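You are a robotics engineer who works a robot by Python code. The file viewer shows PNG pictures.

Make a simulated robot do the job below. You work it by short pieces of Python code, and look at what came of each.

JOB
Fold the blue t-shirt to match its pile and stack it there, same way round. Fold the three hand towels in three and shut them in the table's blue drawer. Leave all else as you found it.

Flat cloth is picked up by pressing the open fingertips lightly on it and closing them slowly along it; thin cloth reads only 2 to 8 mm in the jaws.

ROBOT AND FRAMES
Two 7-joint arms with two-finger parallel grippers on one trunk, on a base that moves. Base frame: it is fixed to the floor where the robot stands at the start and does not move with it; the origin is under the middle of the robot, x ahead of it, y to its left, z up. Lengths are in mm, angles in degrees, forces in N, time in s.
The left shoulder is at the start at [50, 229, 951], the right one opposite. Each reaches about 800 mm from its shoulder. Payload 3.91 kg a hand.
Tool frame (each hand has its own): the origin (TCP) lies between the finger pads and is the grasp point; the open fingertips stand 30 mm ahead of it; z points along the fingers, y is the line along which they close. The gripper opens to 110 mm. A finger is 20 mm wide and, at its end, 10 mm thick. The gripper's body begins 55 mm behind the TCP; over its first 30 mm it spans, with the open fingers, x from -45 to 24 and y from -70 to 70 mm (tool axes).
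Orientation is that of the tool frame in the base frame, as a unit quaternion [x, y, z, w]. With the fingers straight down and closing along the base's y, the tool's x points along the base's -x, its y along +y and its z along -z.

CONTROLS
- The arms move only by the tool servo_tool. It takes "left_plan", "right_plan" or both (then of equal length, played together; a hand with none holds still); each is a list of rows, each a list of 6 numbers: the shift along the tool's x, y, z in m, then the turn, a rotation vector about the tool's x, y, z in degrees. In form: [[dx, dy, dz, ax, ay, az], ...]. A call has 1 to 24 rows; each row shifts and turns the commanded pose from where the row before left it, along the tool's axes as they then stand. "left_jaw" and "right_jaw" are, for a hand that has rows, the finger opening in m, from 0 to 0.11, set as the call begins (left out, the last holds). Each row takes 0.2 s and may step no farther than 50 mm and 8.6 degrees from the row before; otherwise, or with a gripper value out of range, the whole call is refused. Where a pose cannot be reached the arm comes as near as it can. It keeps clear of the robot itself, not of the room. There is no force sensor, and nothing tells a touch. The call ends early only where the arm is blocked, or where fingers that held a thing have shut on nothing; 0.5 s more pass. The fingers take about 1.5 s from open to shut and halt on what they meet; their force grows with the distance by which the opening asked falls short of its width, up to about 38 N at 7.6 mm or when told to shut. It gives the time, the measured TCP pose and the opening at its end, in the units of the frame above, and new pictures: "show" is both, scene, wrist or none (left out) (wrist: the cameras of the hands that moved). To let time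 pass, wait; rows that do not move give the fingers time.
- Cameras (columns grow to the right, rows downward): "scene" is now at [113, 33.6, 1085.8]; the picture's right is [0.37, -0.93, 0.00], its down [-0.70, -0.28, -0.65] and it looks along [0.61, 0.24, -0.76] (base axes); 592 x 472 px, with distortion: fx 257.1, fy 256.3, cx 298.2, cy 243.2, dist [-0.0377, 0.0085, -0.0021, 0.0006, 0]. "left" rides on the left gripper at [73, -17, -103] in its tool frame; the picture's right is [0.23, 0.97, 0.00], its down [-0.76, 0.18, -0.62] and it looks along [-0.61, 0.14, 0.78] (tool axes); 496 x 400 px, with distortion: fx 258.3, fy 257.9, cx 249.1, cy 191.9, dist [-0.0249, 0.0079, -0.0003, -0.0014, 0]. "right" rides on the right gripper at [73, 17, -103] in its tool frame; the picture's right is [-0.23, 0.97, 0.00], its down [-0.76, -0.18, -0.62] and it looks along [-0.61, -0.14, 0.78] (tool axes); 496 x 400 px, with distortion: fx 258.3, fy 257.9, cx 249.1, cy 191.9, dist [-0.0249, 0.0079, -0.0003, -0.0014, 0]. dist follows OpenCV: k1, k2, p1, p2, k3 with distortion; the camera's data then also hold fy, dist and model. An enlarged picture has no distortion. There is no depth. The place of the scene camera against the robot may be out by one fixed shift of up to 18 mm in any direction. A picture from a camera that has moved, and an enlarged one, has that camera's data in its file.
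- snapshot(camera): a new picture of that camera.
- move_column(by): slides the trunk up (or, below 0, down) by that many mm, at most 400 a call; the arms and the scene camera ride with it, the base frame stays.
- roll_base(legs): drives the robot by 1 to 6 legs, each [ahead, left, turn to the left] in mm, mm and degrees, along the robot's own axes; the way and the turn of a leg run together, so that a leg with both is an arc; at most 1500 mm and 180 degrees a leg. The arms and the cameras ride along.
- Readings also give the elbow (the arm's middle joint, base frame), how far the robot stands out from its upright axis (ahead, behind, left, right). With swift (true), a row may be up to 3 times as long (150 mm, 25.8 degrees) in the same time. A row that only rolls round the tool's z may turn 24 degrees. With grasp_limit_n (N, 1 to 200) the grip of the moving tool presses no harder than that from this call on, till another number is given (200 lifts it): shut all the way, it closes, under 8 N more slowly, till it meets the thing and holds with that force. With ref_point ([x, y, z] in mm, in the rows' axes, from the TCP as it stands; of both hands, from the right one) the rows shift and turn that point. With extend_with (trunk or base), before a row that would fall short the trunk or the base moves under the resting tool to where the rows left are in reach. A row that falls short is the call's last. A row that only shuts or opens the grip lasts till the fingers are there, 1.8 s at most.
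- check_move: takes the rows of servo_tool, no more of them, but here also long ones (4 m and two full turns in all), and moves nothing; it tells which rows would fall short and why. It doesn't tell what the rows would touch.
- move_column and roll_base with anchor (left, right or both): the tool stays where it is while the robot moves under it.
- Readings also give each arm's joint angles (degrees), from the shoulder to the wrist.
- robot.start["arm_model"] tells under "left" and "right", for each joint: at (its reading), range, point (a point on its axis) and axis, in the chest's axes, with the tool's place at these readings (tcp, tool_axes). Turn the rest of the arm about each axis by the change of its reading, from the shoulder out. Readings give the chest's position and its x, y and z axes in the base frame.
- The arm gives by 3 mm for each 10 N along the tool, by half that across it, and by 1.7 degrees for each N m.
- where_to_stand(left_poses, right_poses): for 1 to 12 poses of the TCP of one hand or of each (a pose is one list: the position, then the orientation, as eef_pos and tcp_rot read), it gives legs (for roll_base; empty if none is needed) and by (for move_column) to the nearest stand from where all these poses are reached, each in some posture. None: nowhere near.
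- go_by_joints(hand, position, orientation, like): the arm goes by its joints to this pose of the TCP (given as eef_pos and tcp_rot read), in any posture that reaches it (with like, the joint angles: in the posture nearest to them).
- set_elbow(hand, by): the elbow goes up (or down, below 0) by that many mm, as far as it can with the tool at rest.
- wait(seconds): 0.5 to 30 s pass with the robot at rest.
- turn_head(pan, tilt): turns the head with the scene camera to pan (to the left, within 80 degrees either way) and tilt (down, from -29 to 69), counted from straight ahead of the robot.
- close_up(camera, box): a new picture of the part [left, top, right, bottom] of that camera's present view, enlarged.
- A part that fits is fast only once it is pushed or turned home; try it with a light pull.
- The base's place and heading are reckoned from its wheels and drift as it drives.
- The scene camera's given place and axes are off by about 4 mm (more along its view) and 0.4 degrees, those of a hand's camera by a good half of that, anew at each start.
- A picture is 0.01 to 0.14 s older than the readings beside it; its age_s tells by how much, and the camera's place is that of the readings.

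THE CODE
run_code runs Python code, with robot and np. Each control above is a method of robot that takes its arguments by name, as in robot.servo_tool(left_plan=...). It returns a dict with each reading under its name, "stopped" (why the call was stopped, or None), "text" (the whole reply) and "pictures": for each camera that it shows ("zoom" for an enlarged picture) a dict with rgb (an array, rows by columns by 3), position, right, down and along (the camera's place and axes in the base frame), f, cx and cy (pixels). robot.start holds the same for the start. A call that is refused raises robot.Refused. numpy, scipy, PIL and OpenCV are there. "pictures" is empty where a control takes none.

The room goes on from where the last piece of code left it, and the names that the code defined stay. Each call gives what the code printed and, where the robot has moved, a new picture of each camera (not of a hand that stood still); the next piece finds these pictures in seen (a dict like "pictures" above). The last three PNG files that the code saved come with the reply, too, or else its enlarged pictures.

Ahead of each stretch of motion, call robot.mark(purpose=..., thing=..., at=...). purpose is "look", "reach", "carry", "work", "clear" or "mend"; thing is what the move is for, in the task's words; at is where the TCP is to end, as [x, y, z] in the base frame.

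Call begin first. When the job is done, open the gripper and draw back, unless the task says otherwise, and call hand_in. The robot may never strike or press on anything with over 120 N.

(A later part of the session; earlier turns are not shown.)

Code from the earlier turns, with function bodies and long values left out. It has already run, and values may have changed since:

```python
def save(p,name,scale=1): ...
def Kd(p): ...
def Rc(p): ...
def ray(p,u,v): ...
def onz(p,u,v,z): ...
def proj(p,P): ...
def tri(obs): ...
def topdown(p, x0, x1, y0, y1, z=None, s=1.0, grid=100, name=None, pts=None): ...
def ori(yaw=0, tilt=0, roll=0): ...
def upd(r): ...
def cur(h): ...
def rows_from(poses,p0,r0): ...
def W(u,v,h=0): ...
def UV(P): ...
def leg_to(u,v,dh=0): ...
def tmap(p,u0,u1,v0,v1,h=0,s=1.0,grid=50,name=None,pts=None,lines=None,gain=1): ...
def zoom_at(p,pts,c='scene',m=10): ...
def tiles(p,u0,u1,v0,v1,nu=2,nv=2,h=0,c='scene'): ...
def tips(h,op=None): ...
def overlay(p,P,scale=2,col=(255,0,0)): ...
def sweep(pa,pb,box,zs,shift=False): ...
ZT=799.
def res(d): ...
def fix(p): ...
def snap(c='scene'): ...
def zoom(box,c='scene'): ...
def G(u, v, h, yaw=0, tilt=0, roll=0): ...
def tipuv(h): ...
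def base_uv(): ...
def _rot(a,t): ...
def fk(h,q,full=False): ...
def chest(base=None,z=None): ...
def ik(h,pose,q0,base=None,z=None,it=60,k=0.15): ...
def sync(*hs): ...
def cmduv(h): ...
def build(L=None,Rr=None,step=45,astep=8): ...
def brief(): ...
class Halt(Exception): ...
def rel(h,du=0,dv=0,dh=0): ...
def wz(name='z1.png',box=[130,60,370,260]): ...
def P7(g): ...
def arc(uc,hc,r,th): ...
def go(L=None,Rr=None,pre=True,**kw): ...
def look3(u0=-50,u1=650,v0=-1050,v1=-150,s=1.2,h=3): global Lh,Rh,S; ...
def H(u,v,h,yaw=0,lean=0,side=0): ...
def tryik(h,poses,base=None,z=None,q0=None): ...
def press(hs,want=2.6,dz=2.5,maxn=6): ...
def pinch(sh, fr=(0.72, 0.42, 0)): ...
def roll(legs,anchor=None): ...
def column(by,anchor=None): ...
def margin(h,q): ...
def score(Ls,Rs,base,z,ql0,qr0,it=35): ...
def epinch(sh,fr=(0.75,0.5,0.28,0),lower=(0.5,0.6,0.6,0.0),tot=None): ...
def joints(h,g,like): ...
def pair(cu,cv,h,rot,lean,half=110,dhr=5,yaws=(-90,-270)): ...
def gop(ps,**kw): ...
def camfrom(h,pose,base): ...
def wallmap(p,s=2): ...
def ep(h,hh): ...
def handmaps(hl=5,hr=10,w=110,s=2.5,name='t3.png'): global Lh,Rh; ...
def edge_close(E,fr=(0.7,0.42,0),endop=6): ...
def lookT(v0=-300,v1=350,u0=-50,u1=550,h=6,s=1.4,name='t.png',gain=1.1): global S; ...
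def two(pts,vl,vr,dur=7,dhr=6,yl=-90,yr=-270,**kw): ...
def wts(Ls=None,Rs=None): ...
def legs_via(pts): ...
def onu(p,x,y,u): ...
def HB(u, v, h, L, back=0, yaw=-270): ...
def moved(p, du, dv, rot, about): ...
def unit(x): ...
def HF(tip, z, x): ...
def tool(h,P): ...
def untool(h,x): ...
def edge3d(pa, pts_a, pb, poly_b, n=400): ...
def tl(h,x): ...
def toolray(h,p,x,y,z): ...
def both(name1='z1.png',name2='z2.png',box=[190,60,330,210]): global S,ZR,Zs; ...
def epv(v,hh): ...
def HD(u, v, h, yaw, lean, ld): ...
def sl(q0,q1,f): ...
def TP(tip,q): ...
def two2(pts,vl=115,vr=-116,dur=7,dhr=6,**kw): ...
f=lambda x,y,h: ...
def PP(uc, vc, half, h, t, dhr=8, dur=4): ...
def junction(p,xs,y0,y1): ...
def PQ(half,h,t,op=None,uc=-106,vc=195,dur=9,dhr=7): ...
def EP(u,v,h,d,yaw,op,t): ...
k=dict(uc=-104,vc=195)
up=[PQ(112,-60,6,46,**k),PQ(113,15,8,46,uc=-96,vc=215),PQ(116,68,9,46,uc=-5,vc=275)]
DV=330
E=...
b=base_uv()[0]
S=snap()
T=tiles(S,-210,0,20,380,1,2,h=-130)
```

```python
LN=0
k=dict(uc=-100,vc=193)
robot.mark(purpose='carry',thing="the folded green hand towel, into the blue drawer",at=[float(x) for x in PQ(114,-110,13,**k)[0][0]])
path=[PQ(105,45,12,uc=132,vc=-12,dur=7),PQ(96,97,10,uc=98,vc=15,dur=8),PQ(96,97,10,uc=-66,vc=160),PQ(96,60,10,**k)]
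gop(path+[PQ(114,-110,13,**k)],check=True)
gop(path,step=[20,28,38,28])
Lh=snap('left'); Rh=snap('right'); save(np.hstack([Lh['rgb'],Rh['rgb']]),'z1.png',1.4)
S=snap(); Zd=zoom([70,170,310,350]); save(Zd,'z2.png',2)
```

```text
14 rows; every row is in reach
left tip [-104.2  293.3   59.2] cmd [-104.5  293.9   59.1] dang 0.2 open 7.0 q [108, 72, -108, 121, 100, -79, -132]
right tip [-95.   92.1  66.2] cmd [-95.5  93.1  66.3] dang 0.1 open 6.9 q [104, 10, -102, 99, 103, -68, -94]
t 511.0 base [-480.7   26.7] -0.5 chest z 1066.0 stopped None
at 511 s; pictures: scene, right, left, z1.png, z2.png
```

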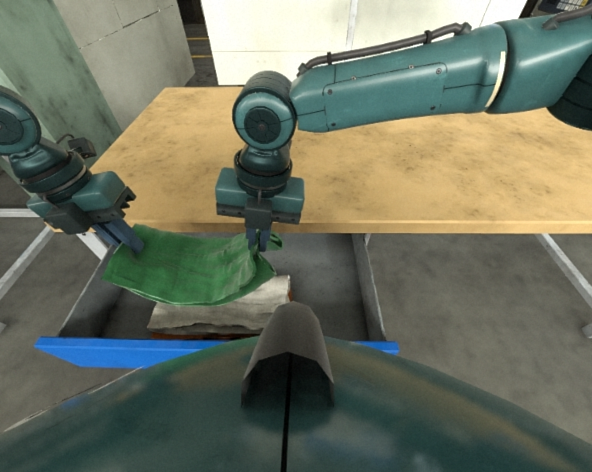

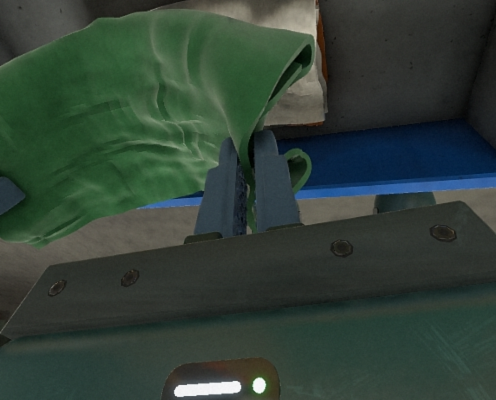

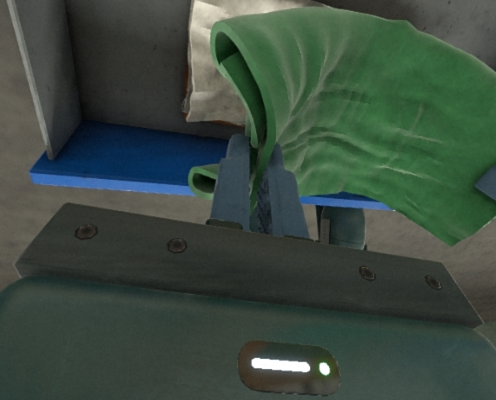

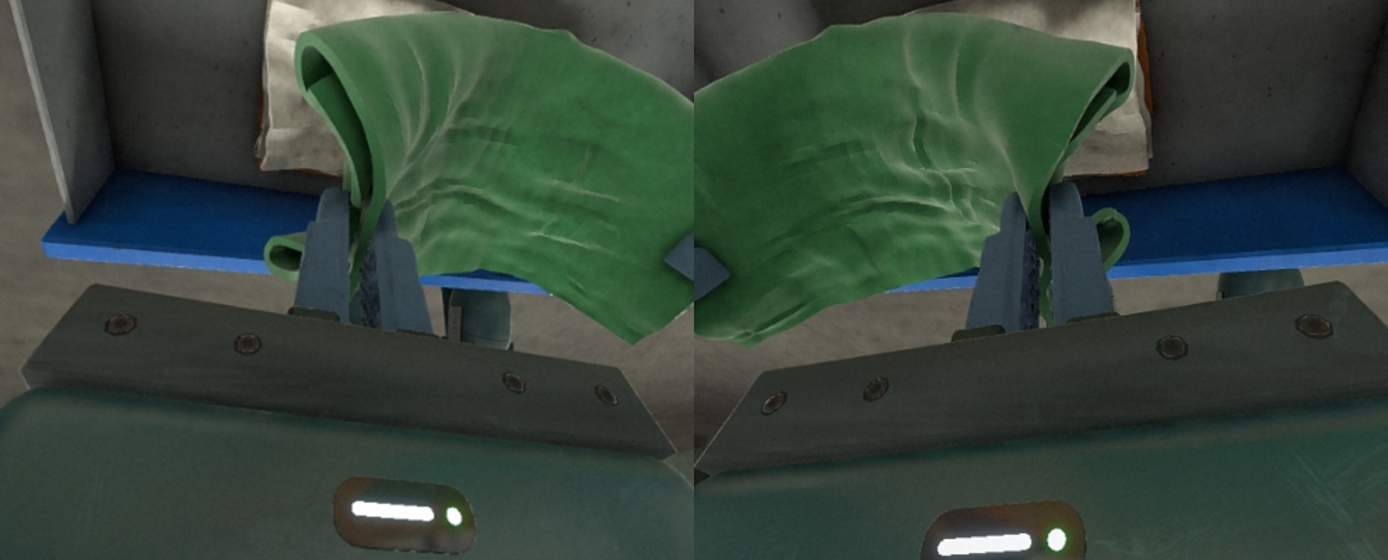

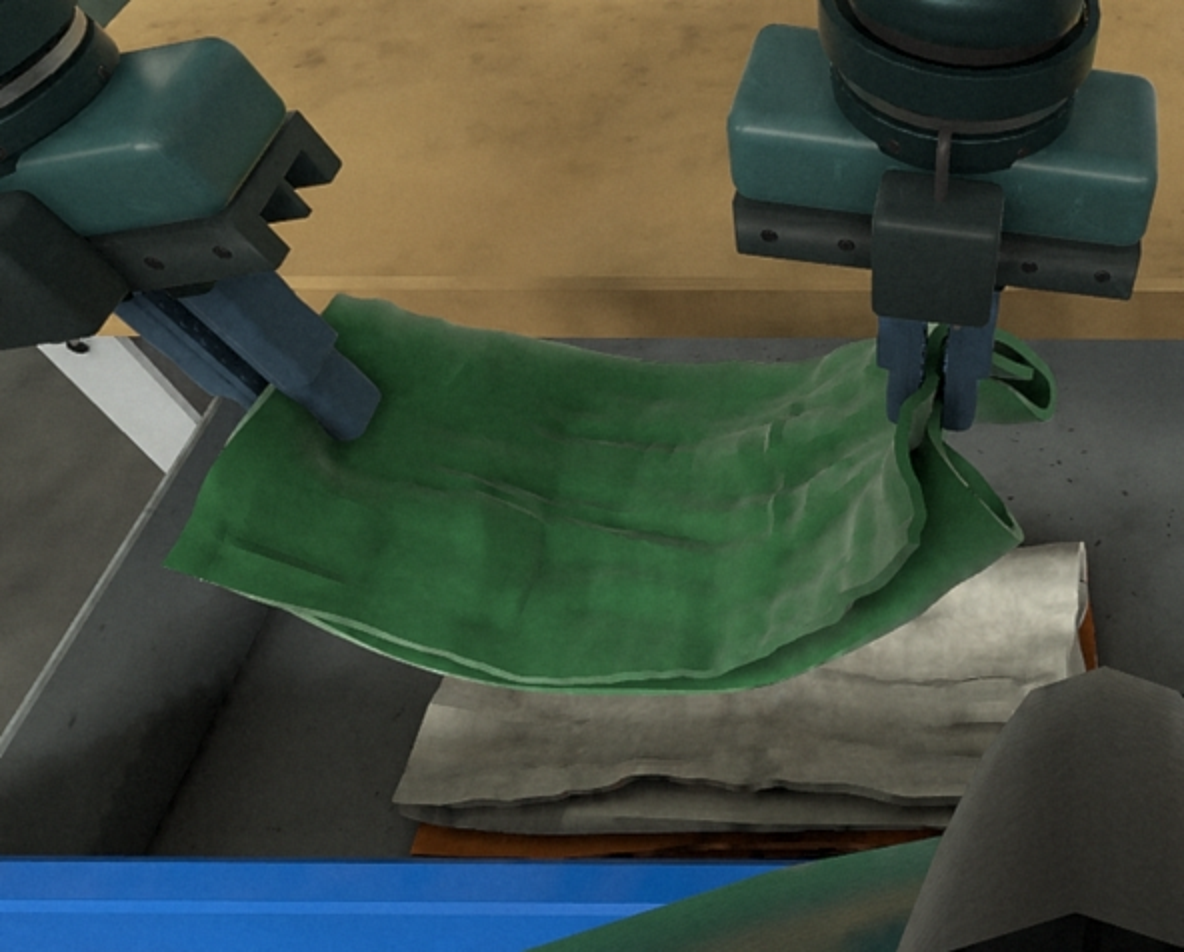

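```python
gop([PQ(96,-42,10,**k),PQ(99,-66,10,**k),PQ(108,-90,12,**k),PQ(114,-109,13,**k)],step=[32,18,13,10])
Lh=snap('left'); Rh=snap('right'); save(np.hstack([Lh['rgb'],Rh['rgb']]),'z1.png',1.4)
```

```text
left tip [-103.7  311.9 -109.8] cmd [-104.5  311.9 -110.1] dang 0.3 open 7.0 q [87, 69, -119, 111, 88, -52, -140]
right tip [ -95.2   74.5 -102.6] cmd [ -95.5   75.1 -102.9] dang 0.3 open 6.9 q [88, 10, -116, 96, 85, -51, -92]
t 514.1 base [-480.7   26.7] -0.5 chest z 1066.2 stopped None
at 514 s; pictures: scene, right, left, z1.png
```

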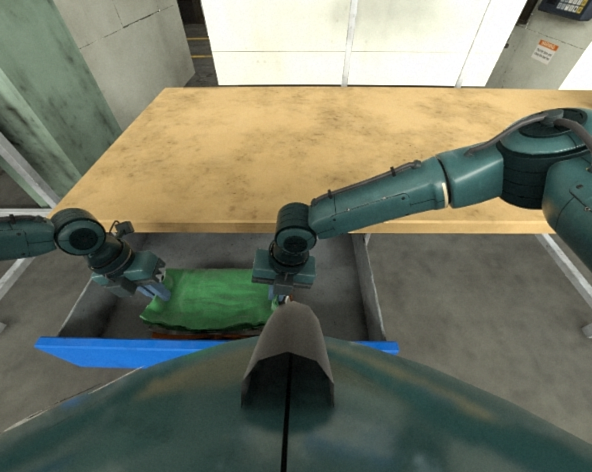

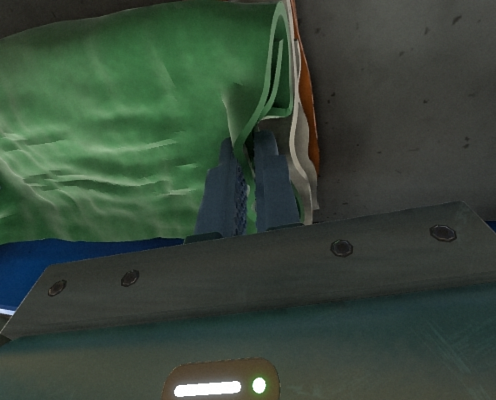

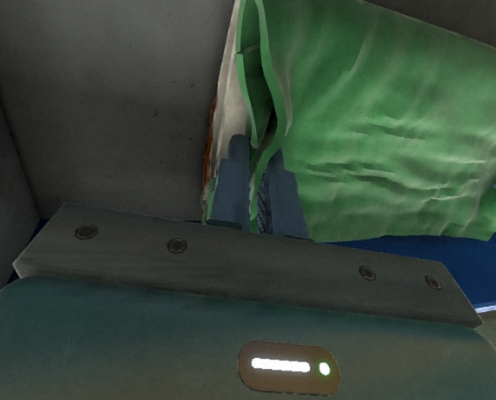

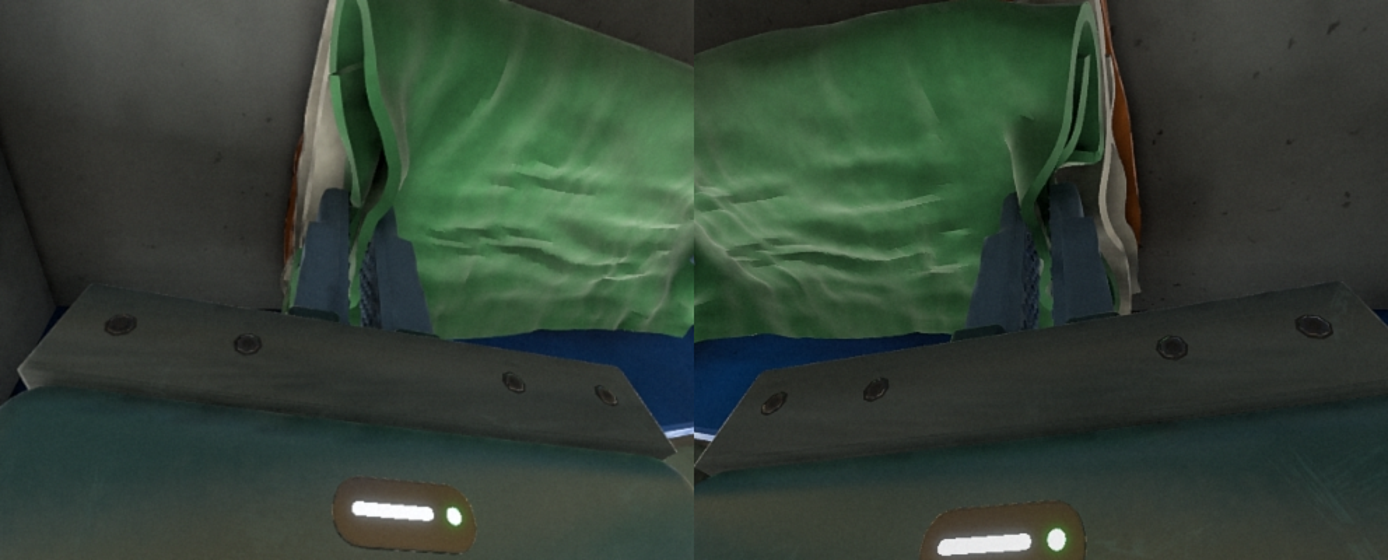

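```python
robot.mark(purpose='clear',thing="the folded green hand towel",at=[float(x) for x in PQ(120,60,8,44,**k)[0][0]])
gop([PQ(114,-107,9,22,**k),PQ(115,-105,6,35,**k),PQ(116,-104,4,46,**k)],lj=46,rj=46,step=12)
Lh=snap('left'); Rh=snap('right'); save(np.hstack([Lh['rgb'],Rh['rgb']]),'z1.png',1.4)
```

```text
left tip [-103.7  331.4 -105. ] cmd [-104.5  331.9 -105.6] dang 0.4 open 46.1 q [92, 67, -122, 113, 81, -58, -133]
right tip [-95.5  53.2 -98.1] cmd [-95.5  54.1 -98.6] dang 0.2 open 45.8 q [91, 7, -118, 96, 89, -58, -92]
t 515.1 base [-480.8   26.7] -0.5 chest z 1065.6 stopped None
at 515 s; pictures: scene, right, left, z1.png
```

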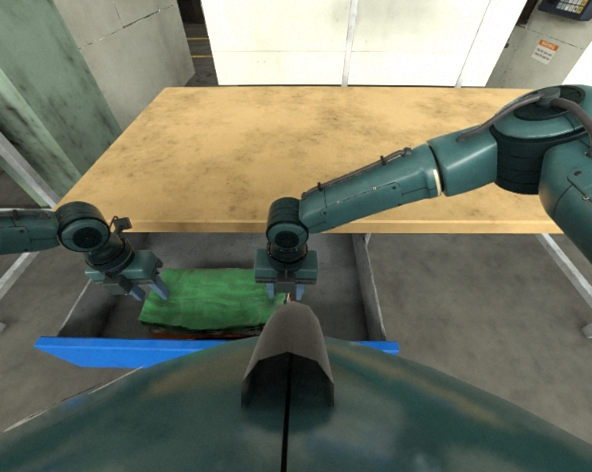

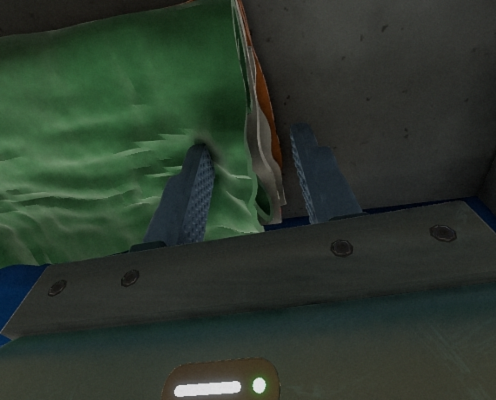

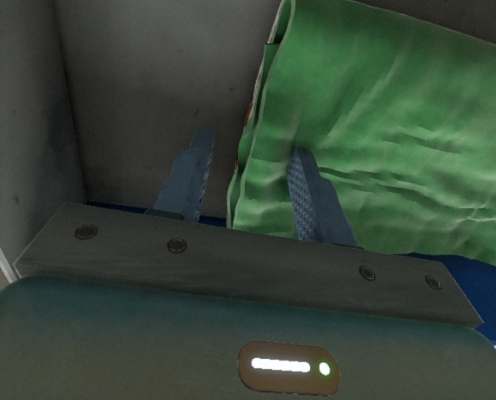

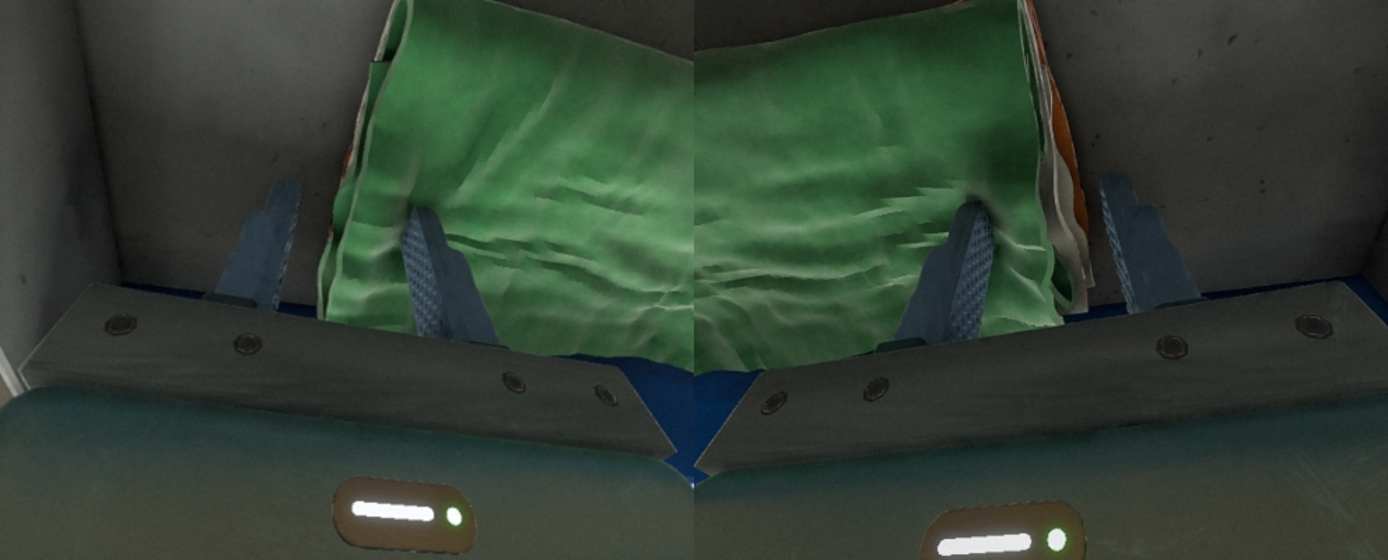

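```python
a=PQ(117,-45,4,46,**k)
Lp=[a[0],H(-150,310,25,-180,0,-2)]; Rp=[a[1],H(-125,-60,70,165,0)]
push=[H(-235,225,15,-180,0),H(-256,190,-25,-180,0),H(-256,180,-66,-180,0),H(-200,180,-68,-180,8),H(-100,180,-70,-180,26),H(22,180,-72,-180,42)]
go(L=Lp+push,Rr=Rp+[Rp[-1]]*len(push),check=True); tryik('left',Lp+push)
go(L=Lp,Rr=Rp,step=[32,45])
S=snap(); Zd=zoom([110,230,330,360]); save(Zd,'z2.png',2)
Lh=snap('left'); Rh=snap('right'); save(np.hstack([Lh['rgb'],Rh['rgb']]),'z1.png',1.4)
```

```text
20 rows; left hand would fall short: row 9, 10, 11 (row 9: joint 4 at its end (1 is at the shoulder); short by 42.0 mm and 1.0 degrees; another posture of the arm reaches the last pose; with extend_with the robot looks for a place from which the rows are in reach)
left [-104.5  332.9  -46.6] [  75.   73.  -91.  118.   82.  -75. -135.] err 0.0 0.0 elb [154.6 520.1 -28.8]
left [-150.  310.   25.] [  80.   77.  -84.  132.   87.  -87. -125.] err 0.0 0.0 elb [138.3 526.5 -13.9]
left [-235.  225.   15.] [ 83.  64. -92. 143.  81. -88. -94.] err 36.5 6.8 elb [200.9 499.7 -20.1]
left [-256.  190.  -25.] [ 77.  53. -99. 143.  69. -87. -82.] err 39.0 6.9 elb [244.3 466.4 -48.6]
left [-256.  180.  -66.] [  68.   50. -101.  143.   59.  -87.  -82.] err 14.3 2.5 elb [247.2 453.8 -84.2]
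left [-200.  180.  -68.] [ 68.  50. -99. 141.  53. -86. -86.] err 0.0 0.0 elb [247.5 454.1 -82.8]
left [-100.  180.  -70.] [ 63.  49. -94. 133.  34. -83. -91.] err 0.0 0.0 elb [243.3 451.  -99.3]
left [ 22. 180. -72.] [ 58.  45. -88. 116.  19. -73. -97.] err 0.0 0.0 elb [ 249.2  433.1 -123.1]
left tip [-149.8  310.5   25. ] cmd [-150.  310.   25.] dang 0.3 open 46.1 q [108, 76, -114, 132, 89, -80, -125]
right tip [-124.8  -60.9   69.7] cmd [-125.  -60.   70.] dang 0.3 open 45.8 q [113, 30, -110, 120, 104, -74, -82]
t 516.7 base [-480.8   26.7] -0.5 chest z 1066.5 stopped None
at 517 s; pictures: scene, right, left, z2.png, z1.png
```

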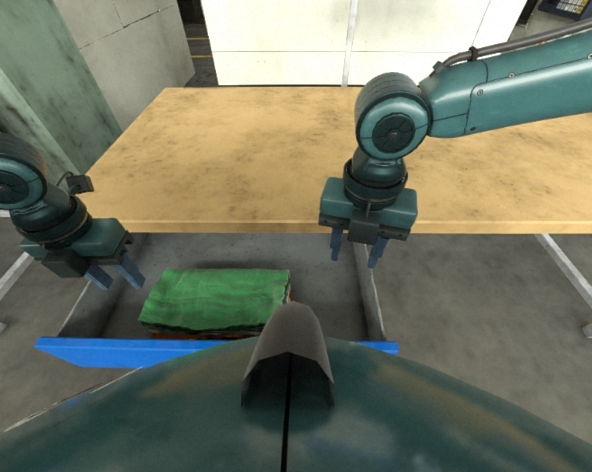

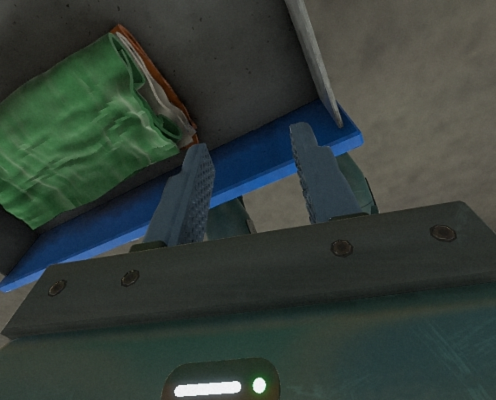

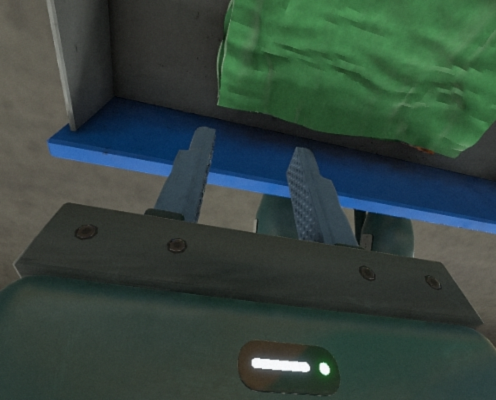

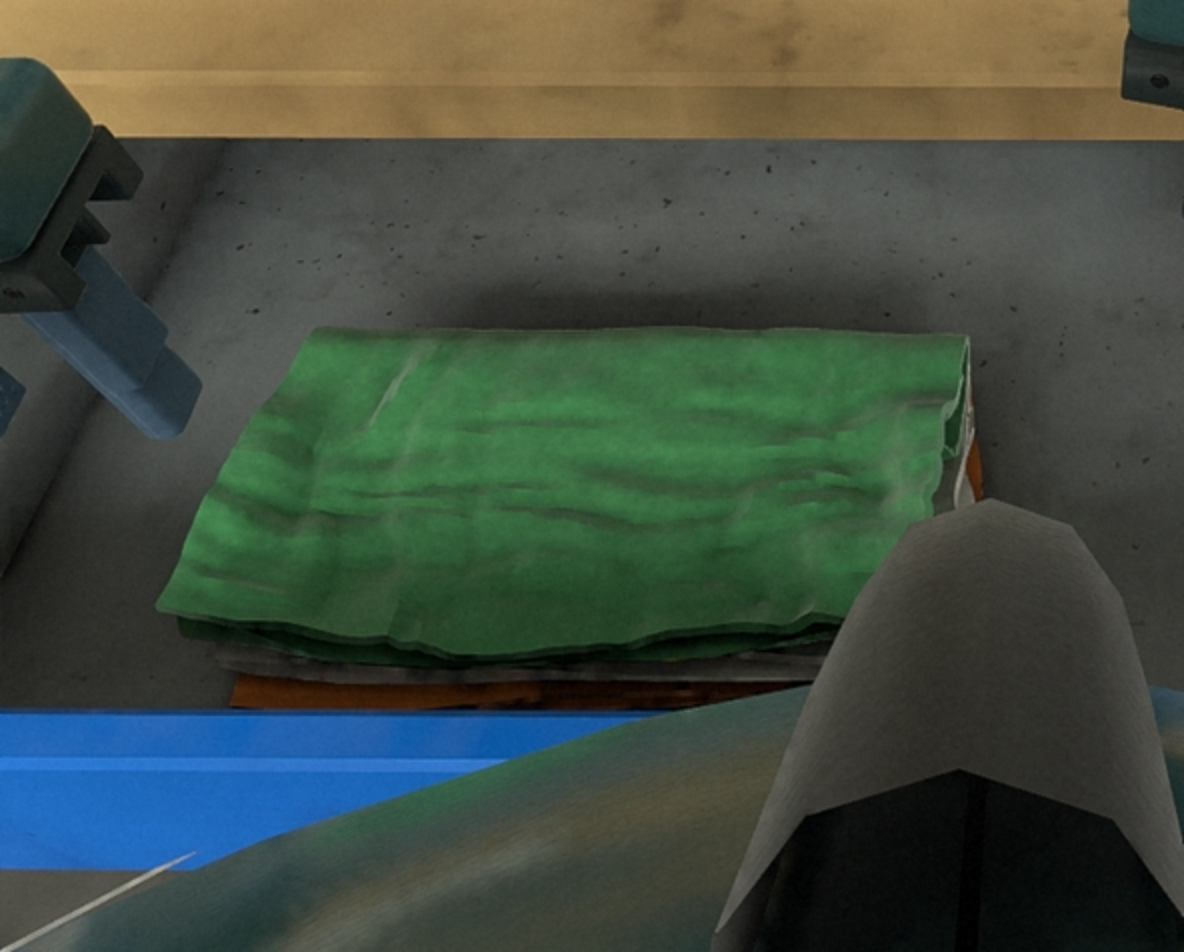

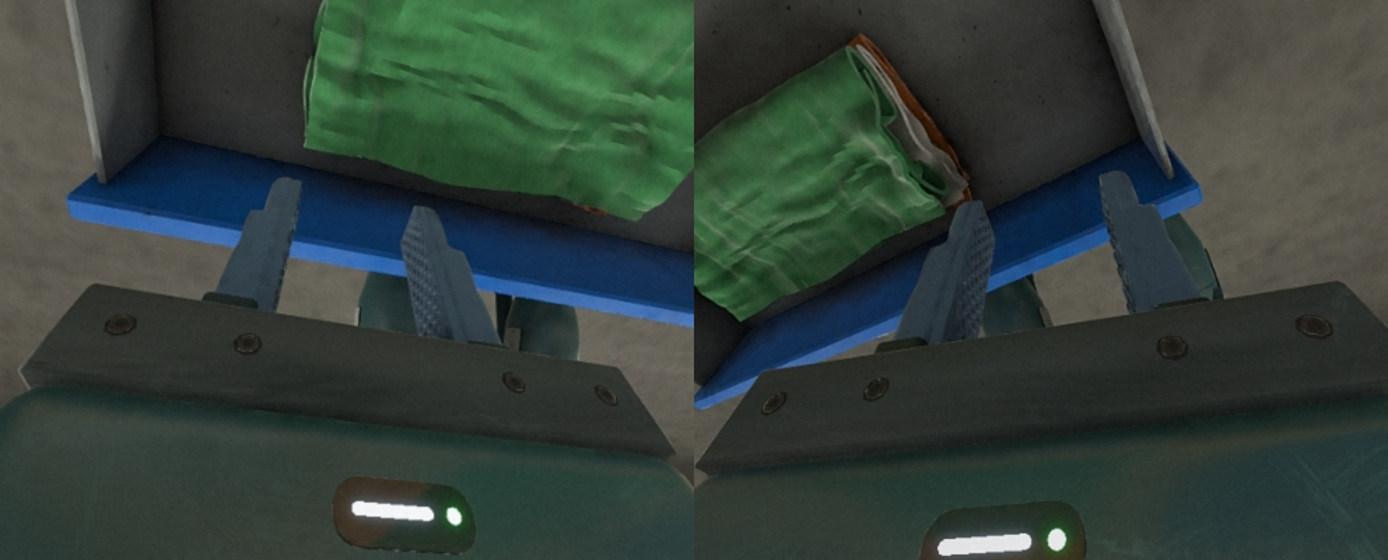

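```python
ZR=zoom([80,15,220,165],'right'); save(ZR,'z1.png',2)
```

```text
at 517 s; pictures: z1.png
```

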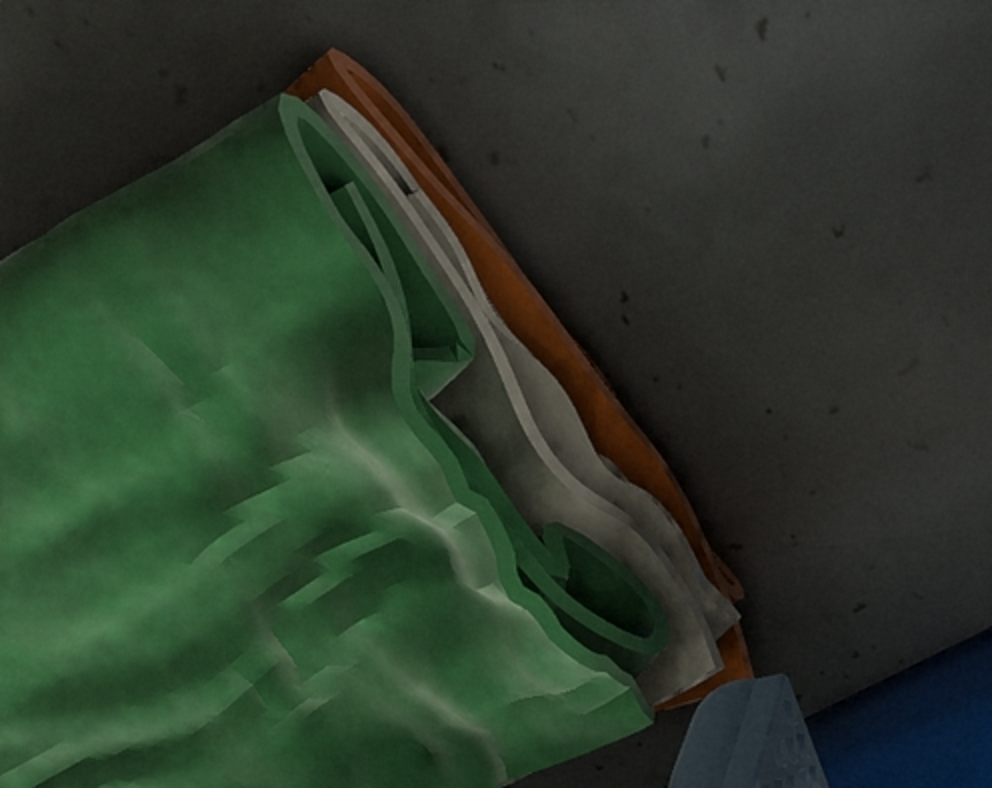

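```python
for v0,ln,sd in ((180,-25,0),(200,-28,0),(170,-20,5)):
    push=[H(-215,255,8,-180,ln*0.7,sd),H(-266,v0+10,-20,-180,ln,sd),H(-268,v0,-66,-180,ln*0.8,sd),H(-200,v0,-68,-180,0,0),H(-100,180,-70,-180,24),H(22,180,-72,-180,42)]
    print(v0,ln,sd); go(L=push,check=True)
Z4=zoom([30,90,330,230],'left'); save(Z4,'z1.png',2)
```

```text
180 -25 0
16 rows; every row is in reach
200 -28 0
16 rows; every row is in reach
170 -20 5
16 rows; every row is in reach
at 517 s; pictures: scene, z1.png
```

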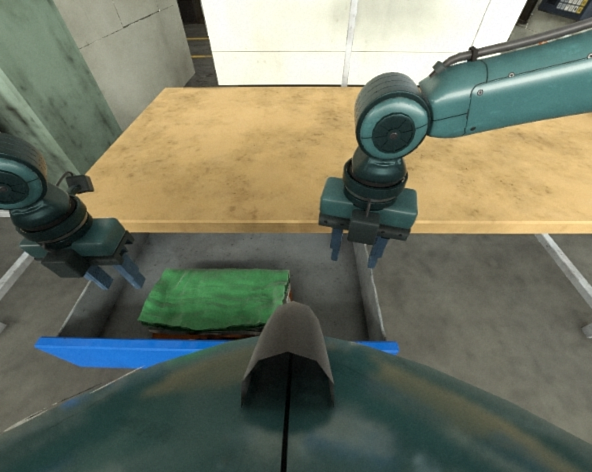

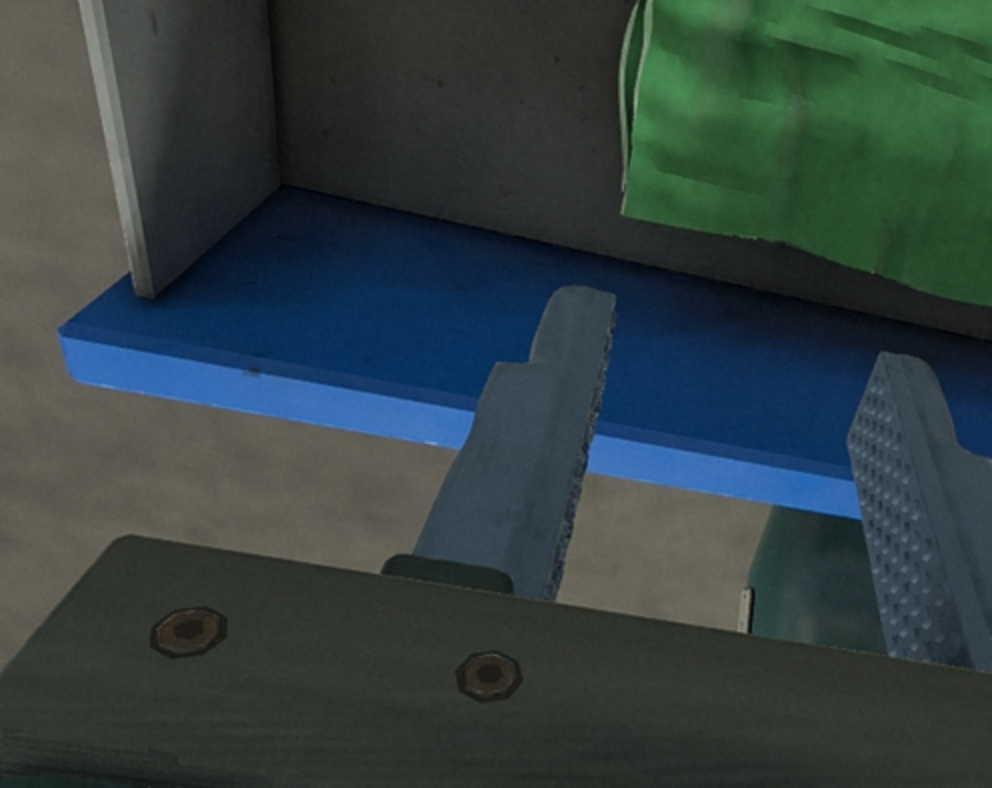

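```python
print([UV(onz(Z4,x/2,y/2,ZT-40)).round(1) for x,y in [(400,439),(750,503),(400,400)]])
robot.mark(purpose='reach',thing="the blue drawer's front",at=[float(x) for x in H(-264,180,-66,-180,-19)[0]])
go(L=[H(-215,255,8,-180,-17),H(-264,190,-20,-180,-25),H(-264,180,-66,-180,-19)],lj=8,step=[40,40,25],quiet=True)
robot.mark(purpose='work',thing="the blue drawer (shut it)",at=[float(x) for x in H(22,180,-72,-180,42)[0]])
go(L=[H(-240,180,-67,-180,-11),H(-200,180,-68,-180,0),H(-100,180,-70,-180,22),H(0,180,-72,-180,38)],step=[12,18,22,20])
S=snap(); Zd=zoom([60,170,400,310]); save(Zd,'z2.png',2)
```

```text
[array([-226.9,  382.9,  -40. ]), array([-229.4,  281.4,  -40. ]), array([-213.9,  382.8,  -40. ])]
left tip [ -6.5 178.  -74.6] cmd [  0. 180. -72.] dang 1.2 open 8.3 q [88, 40, -122, 119, 29, -64, -76]
right tip [-125.2  -60.6   69.9] cmd [-125.  -60.   70.] dang 0.3 open 45.8 q [113, 30, -110, 120, 104, -74, -82]
t 522.0 base [-480.7   26.7] -0.5 chest z 1067.1 stopped None
at 522 s; pictures: scene, left, z2.png
```

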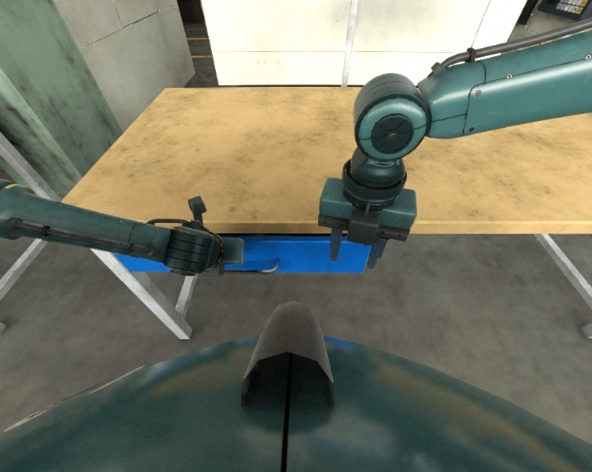

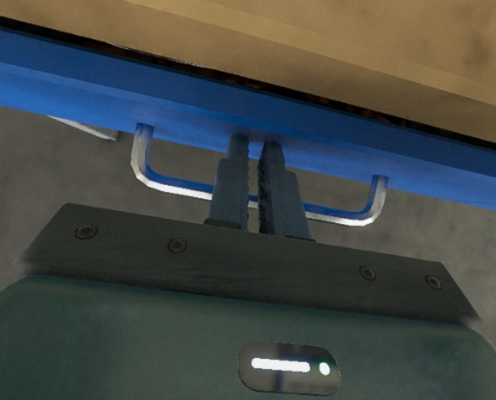

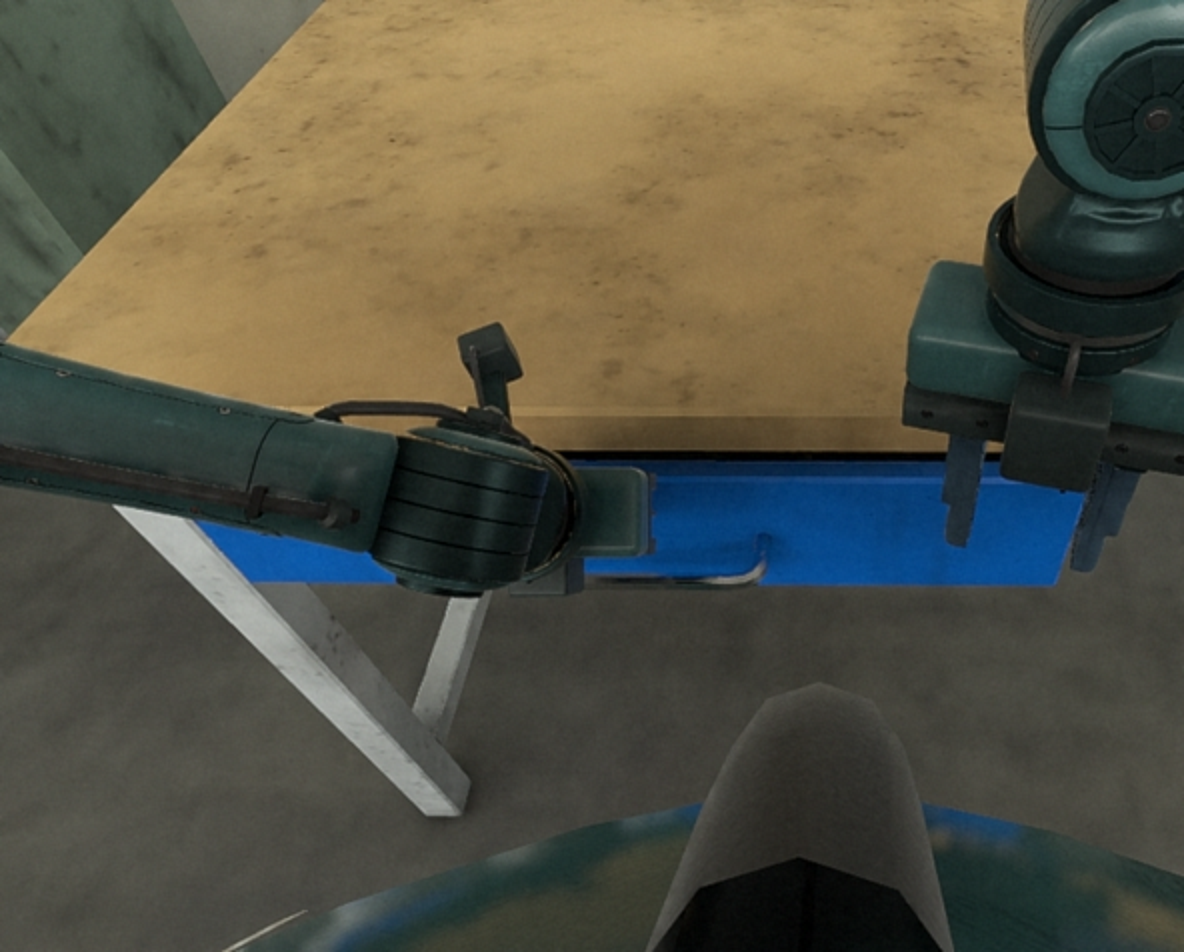

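```python
go(L=[H(27,180,-71,-180,42)],step=12,tol=20)
go(L=[H(32,180,-71,-180,42)],step=12,tol=20)
Z4=zoom([100,20,400,240],'left'); save(Z4,'z1.png',2)
S=snap(); Zd=zoom([230,200,400,290]); save(Zd,'z2.png',2)
```

```text
left tip [ 13.2 178.2 -74.2] cmd [ 27. 180. -71.] dang 1.9 open 8.0 q [88, 39, -123, 116, 26, -63, -75]
right tip [-126.1  -60.5   70.1] cmd [-125.  -60.   70.] dang 0.4 open 45.8 q [113, 30, -110, 120, 104, -74, -82]
t 523.1 base [-481.    26.8] -0.5 chest z 1065.2 stopped None
left tip [ 13.1 178.2 -74.2] cmd [ 32. 180. -71.] dang 2.3 open 8.0 q [88, 39, -123, 116, 26, -63, -75]
right tip [-126.5  -60.4   70.8] cmd [-125.  -60.   70.] dang 0.3 open 45.8 q [113, 30, -110, 120, 104, -74, -82]
t 523.5 base [-481.    26.8] -0.5 chest z 1064.9 stopped None
at 524 s; pictures: scene, left, z1.png, z2.png
```

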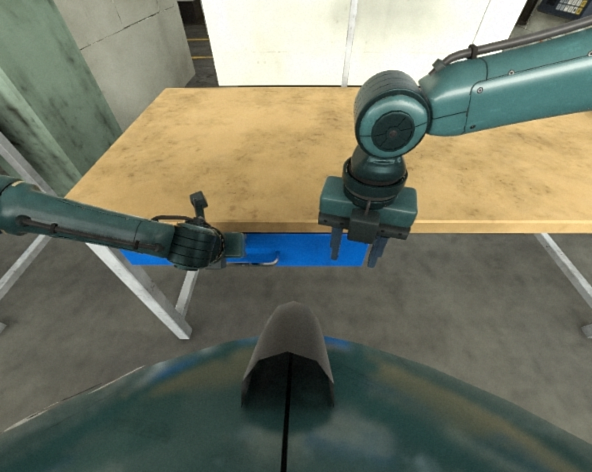

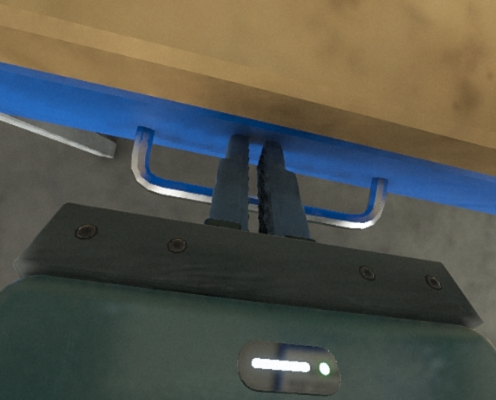

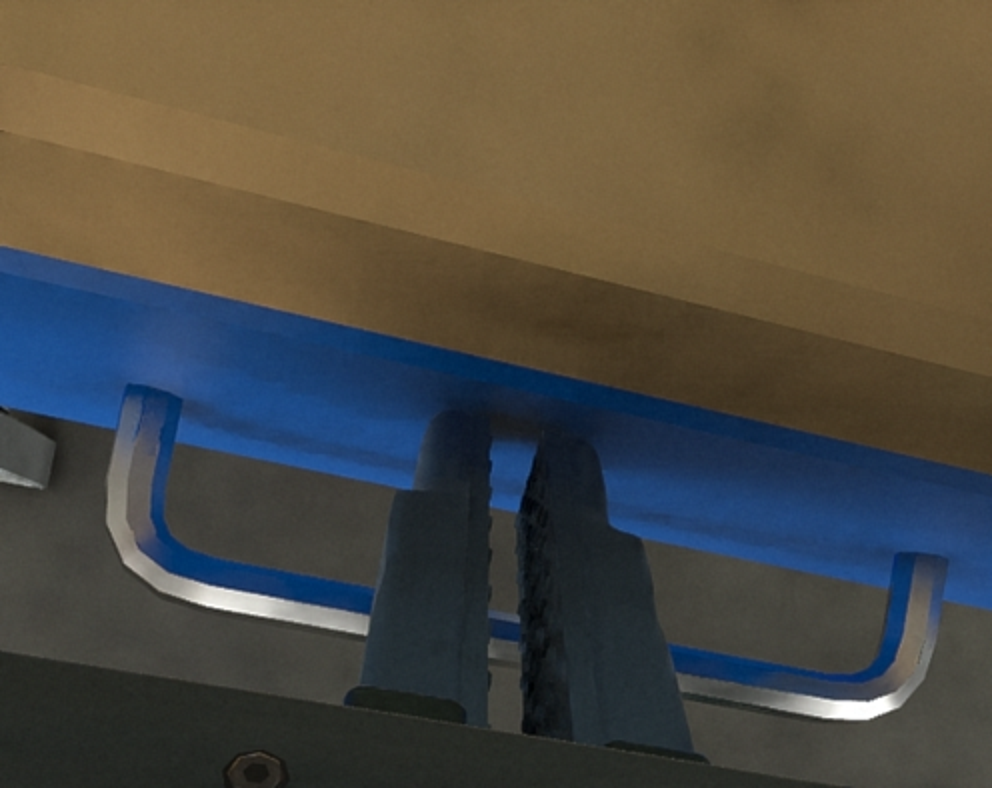

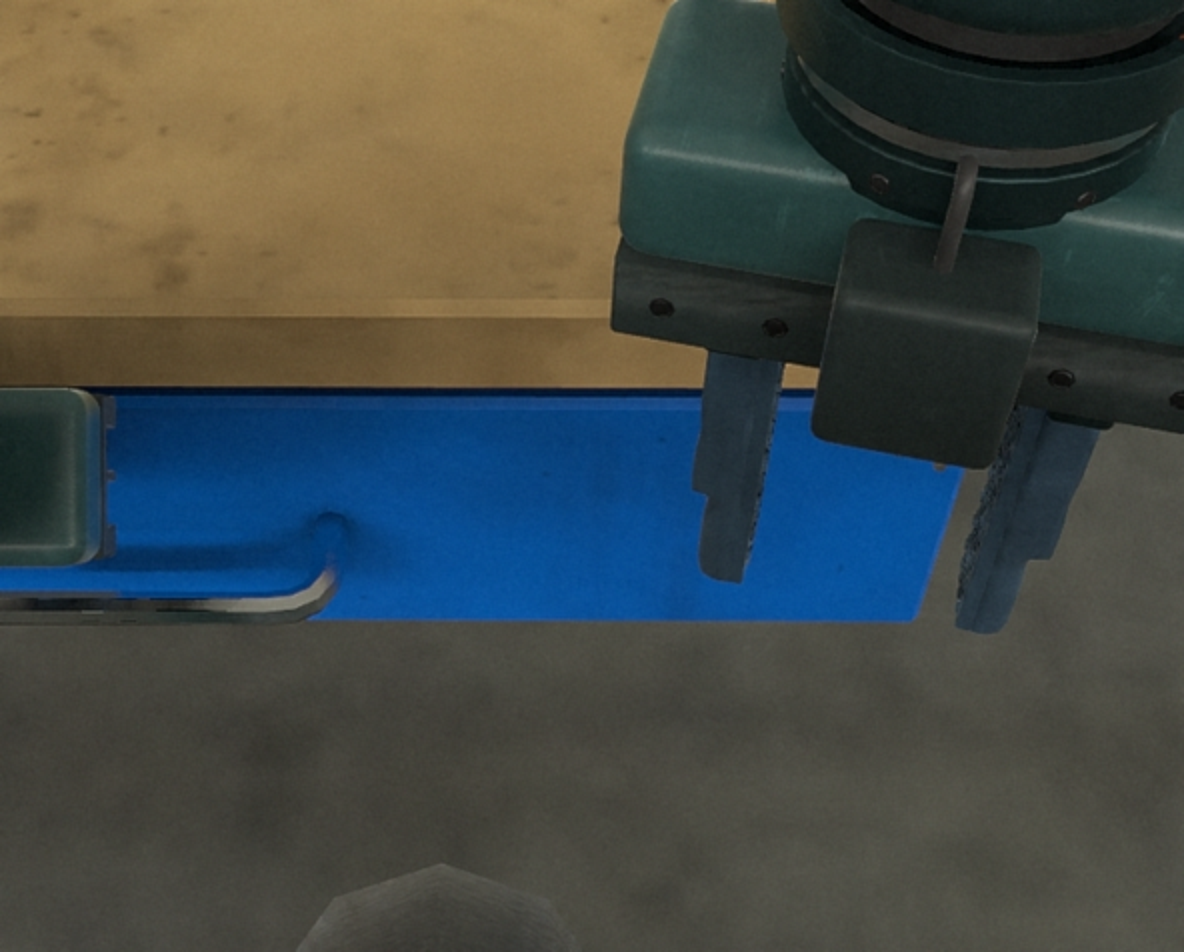

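```python
robot.mark(purpose='clear', thing="the blue drawer", at=[float(x) for x in W(-110,220,70)])
r=go(L=[H(-25,180,-50,-180,40),H(-110,220,70,-180,10)],lj=46,tol=20)
try:
    print(r['text'] if isinstance(r,dict) else r)
except Exception as e:
    print(e)
```

```text
left tip [-110.1  219.3   70. ] cmd [-110.  220.   70.] dang 0.3 open 46.1 q [114, 56, -112, 132, 89, -77, -104]
right tip [-124.8  -60.5   69.4] cmd [-125.  -60.   70.] dang 0.4 open 45.8 q [113, 30, -110, 120, 104, -74, -82]
t 525.2 base [-480.8   26.7] -0.5 chest z 1065.7 stopped None
time: 525.2
left_eef_pos: [354.8, 191.5, 898.6]
left_tcp_rot: [0.996, 0.038, 0.086, -0.001]
left_opening: 46.1
left_joint angles: [114.4, 55.5, -112.5, 132.1, 89.2, -76.6, -104.3]
left_elbow: [199.0, 458.9, 1137.0]
right_eef_pos: [365.7, -88.4, 898.4]
right_tcp_rot: [0.996, -0.092, -0.002, 0.0]
right_opening: 45.8
right_joint angles: [113.0, 30.3, -110.0, 119.7, 104.0, -73.8, -81.9]
right_elbow: [333.9, -377.0, 1168.0]
left joints allow a turn about the tool's z of: [60.0, -270.0]
trunk travel left (down, up): [-286.0, 217.0]
robot x, y, heading: [4.2, -27.2, 3.7]
stands out: [450.0, 300.0, 540.0, 430.0]
chest position: [3.7, -28.1, 1065.7]
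chest axes: [[0.9979, 0.0643, -0.0001], [-0.0643, 0.9979, -0.0001], [0.0001, 0.0001, 1.0]]
head pan, tilt: [0.1, 50.1]
at 525 s; pictures: scene, left
```

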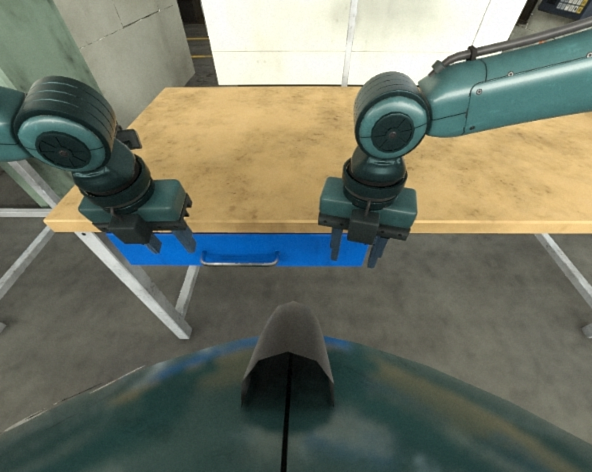

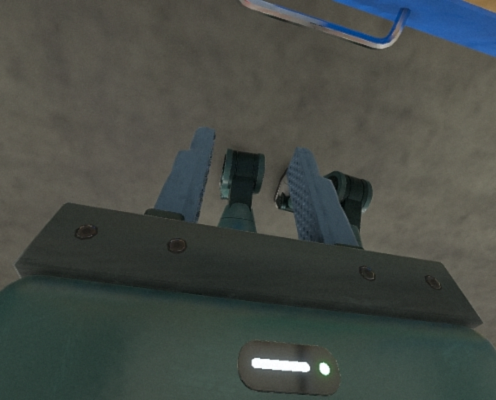

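```python
import time
time.sleep(2)
r=robot.close_up(camera='scene', box=[90,190,390,300])
from PIL import Image
Image.fromarray(r['pictures']['zoom']['rgb']).save('final_drawer.png')
r=robot.snapshot(camera='right')
Image.fromarray(r['pictures']['right']['rgb']).save('final_right.png')
```

```text
at 525 s; pictures: final_drawer.png, final_right.png
```

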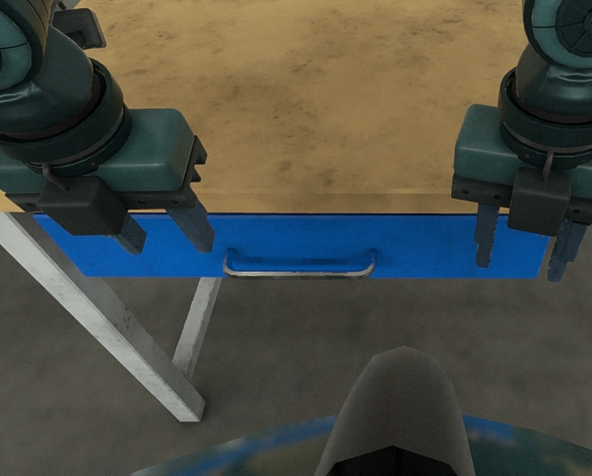

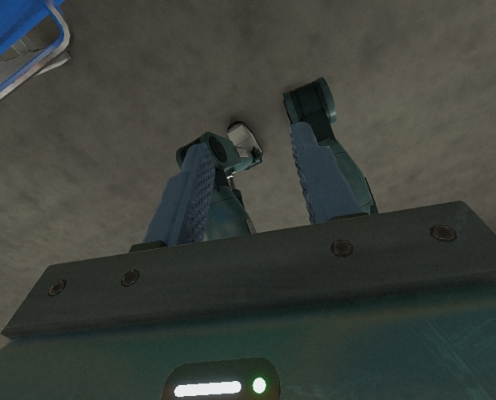

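Request:
hand_in()

```text
Handed in.
```

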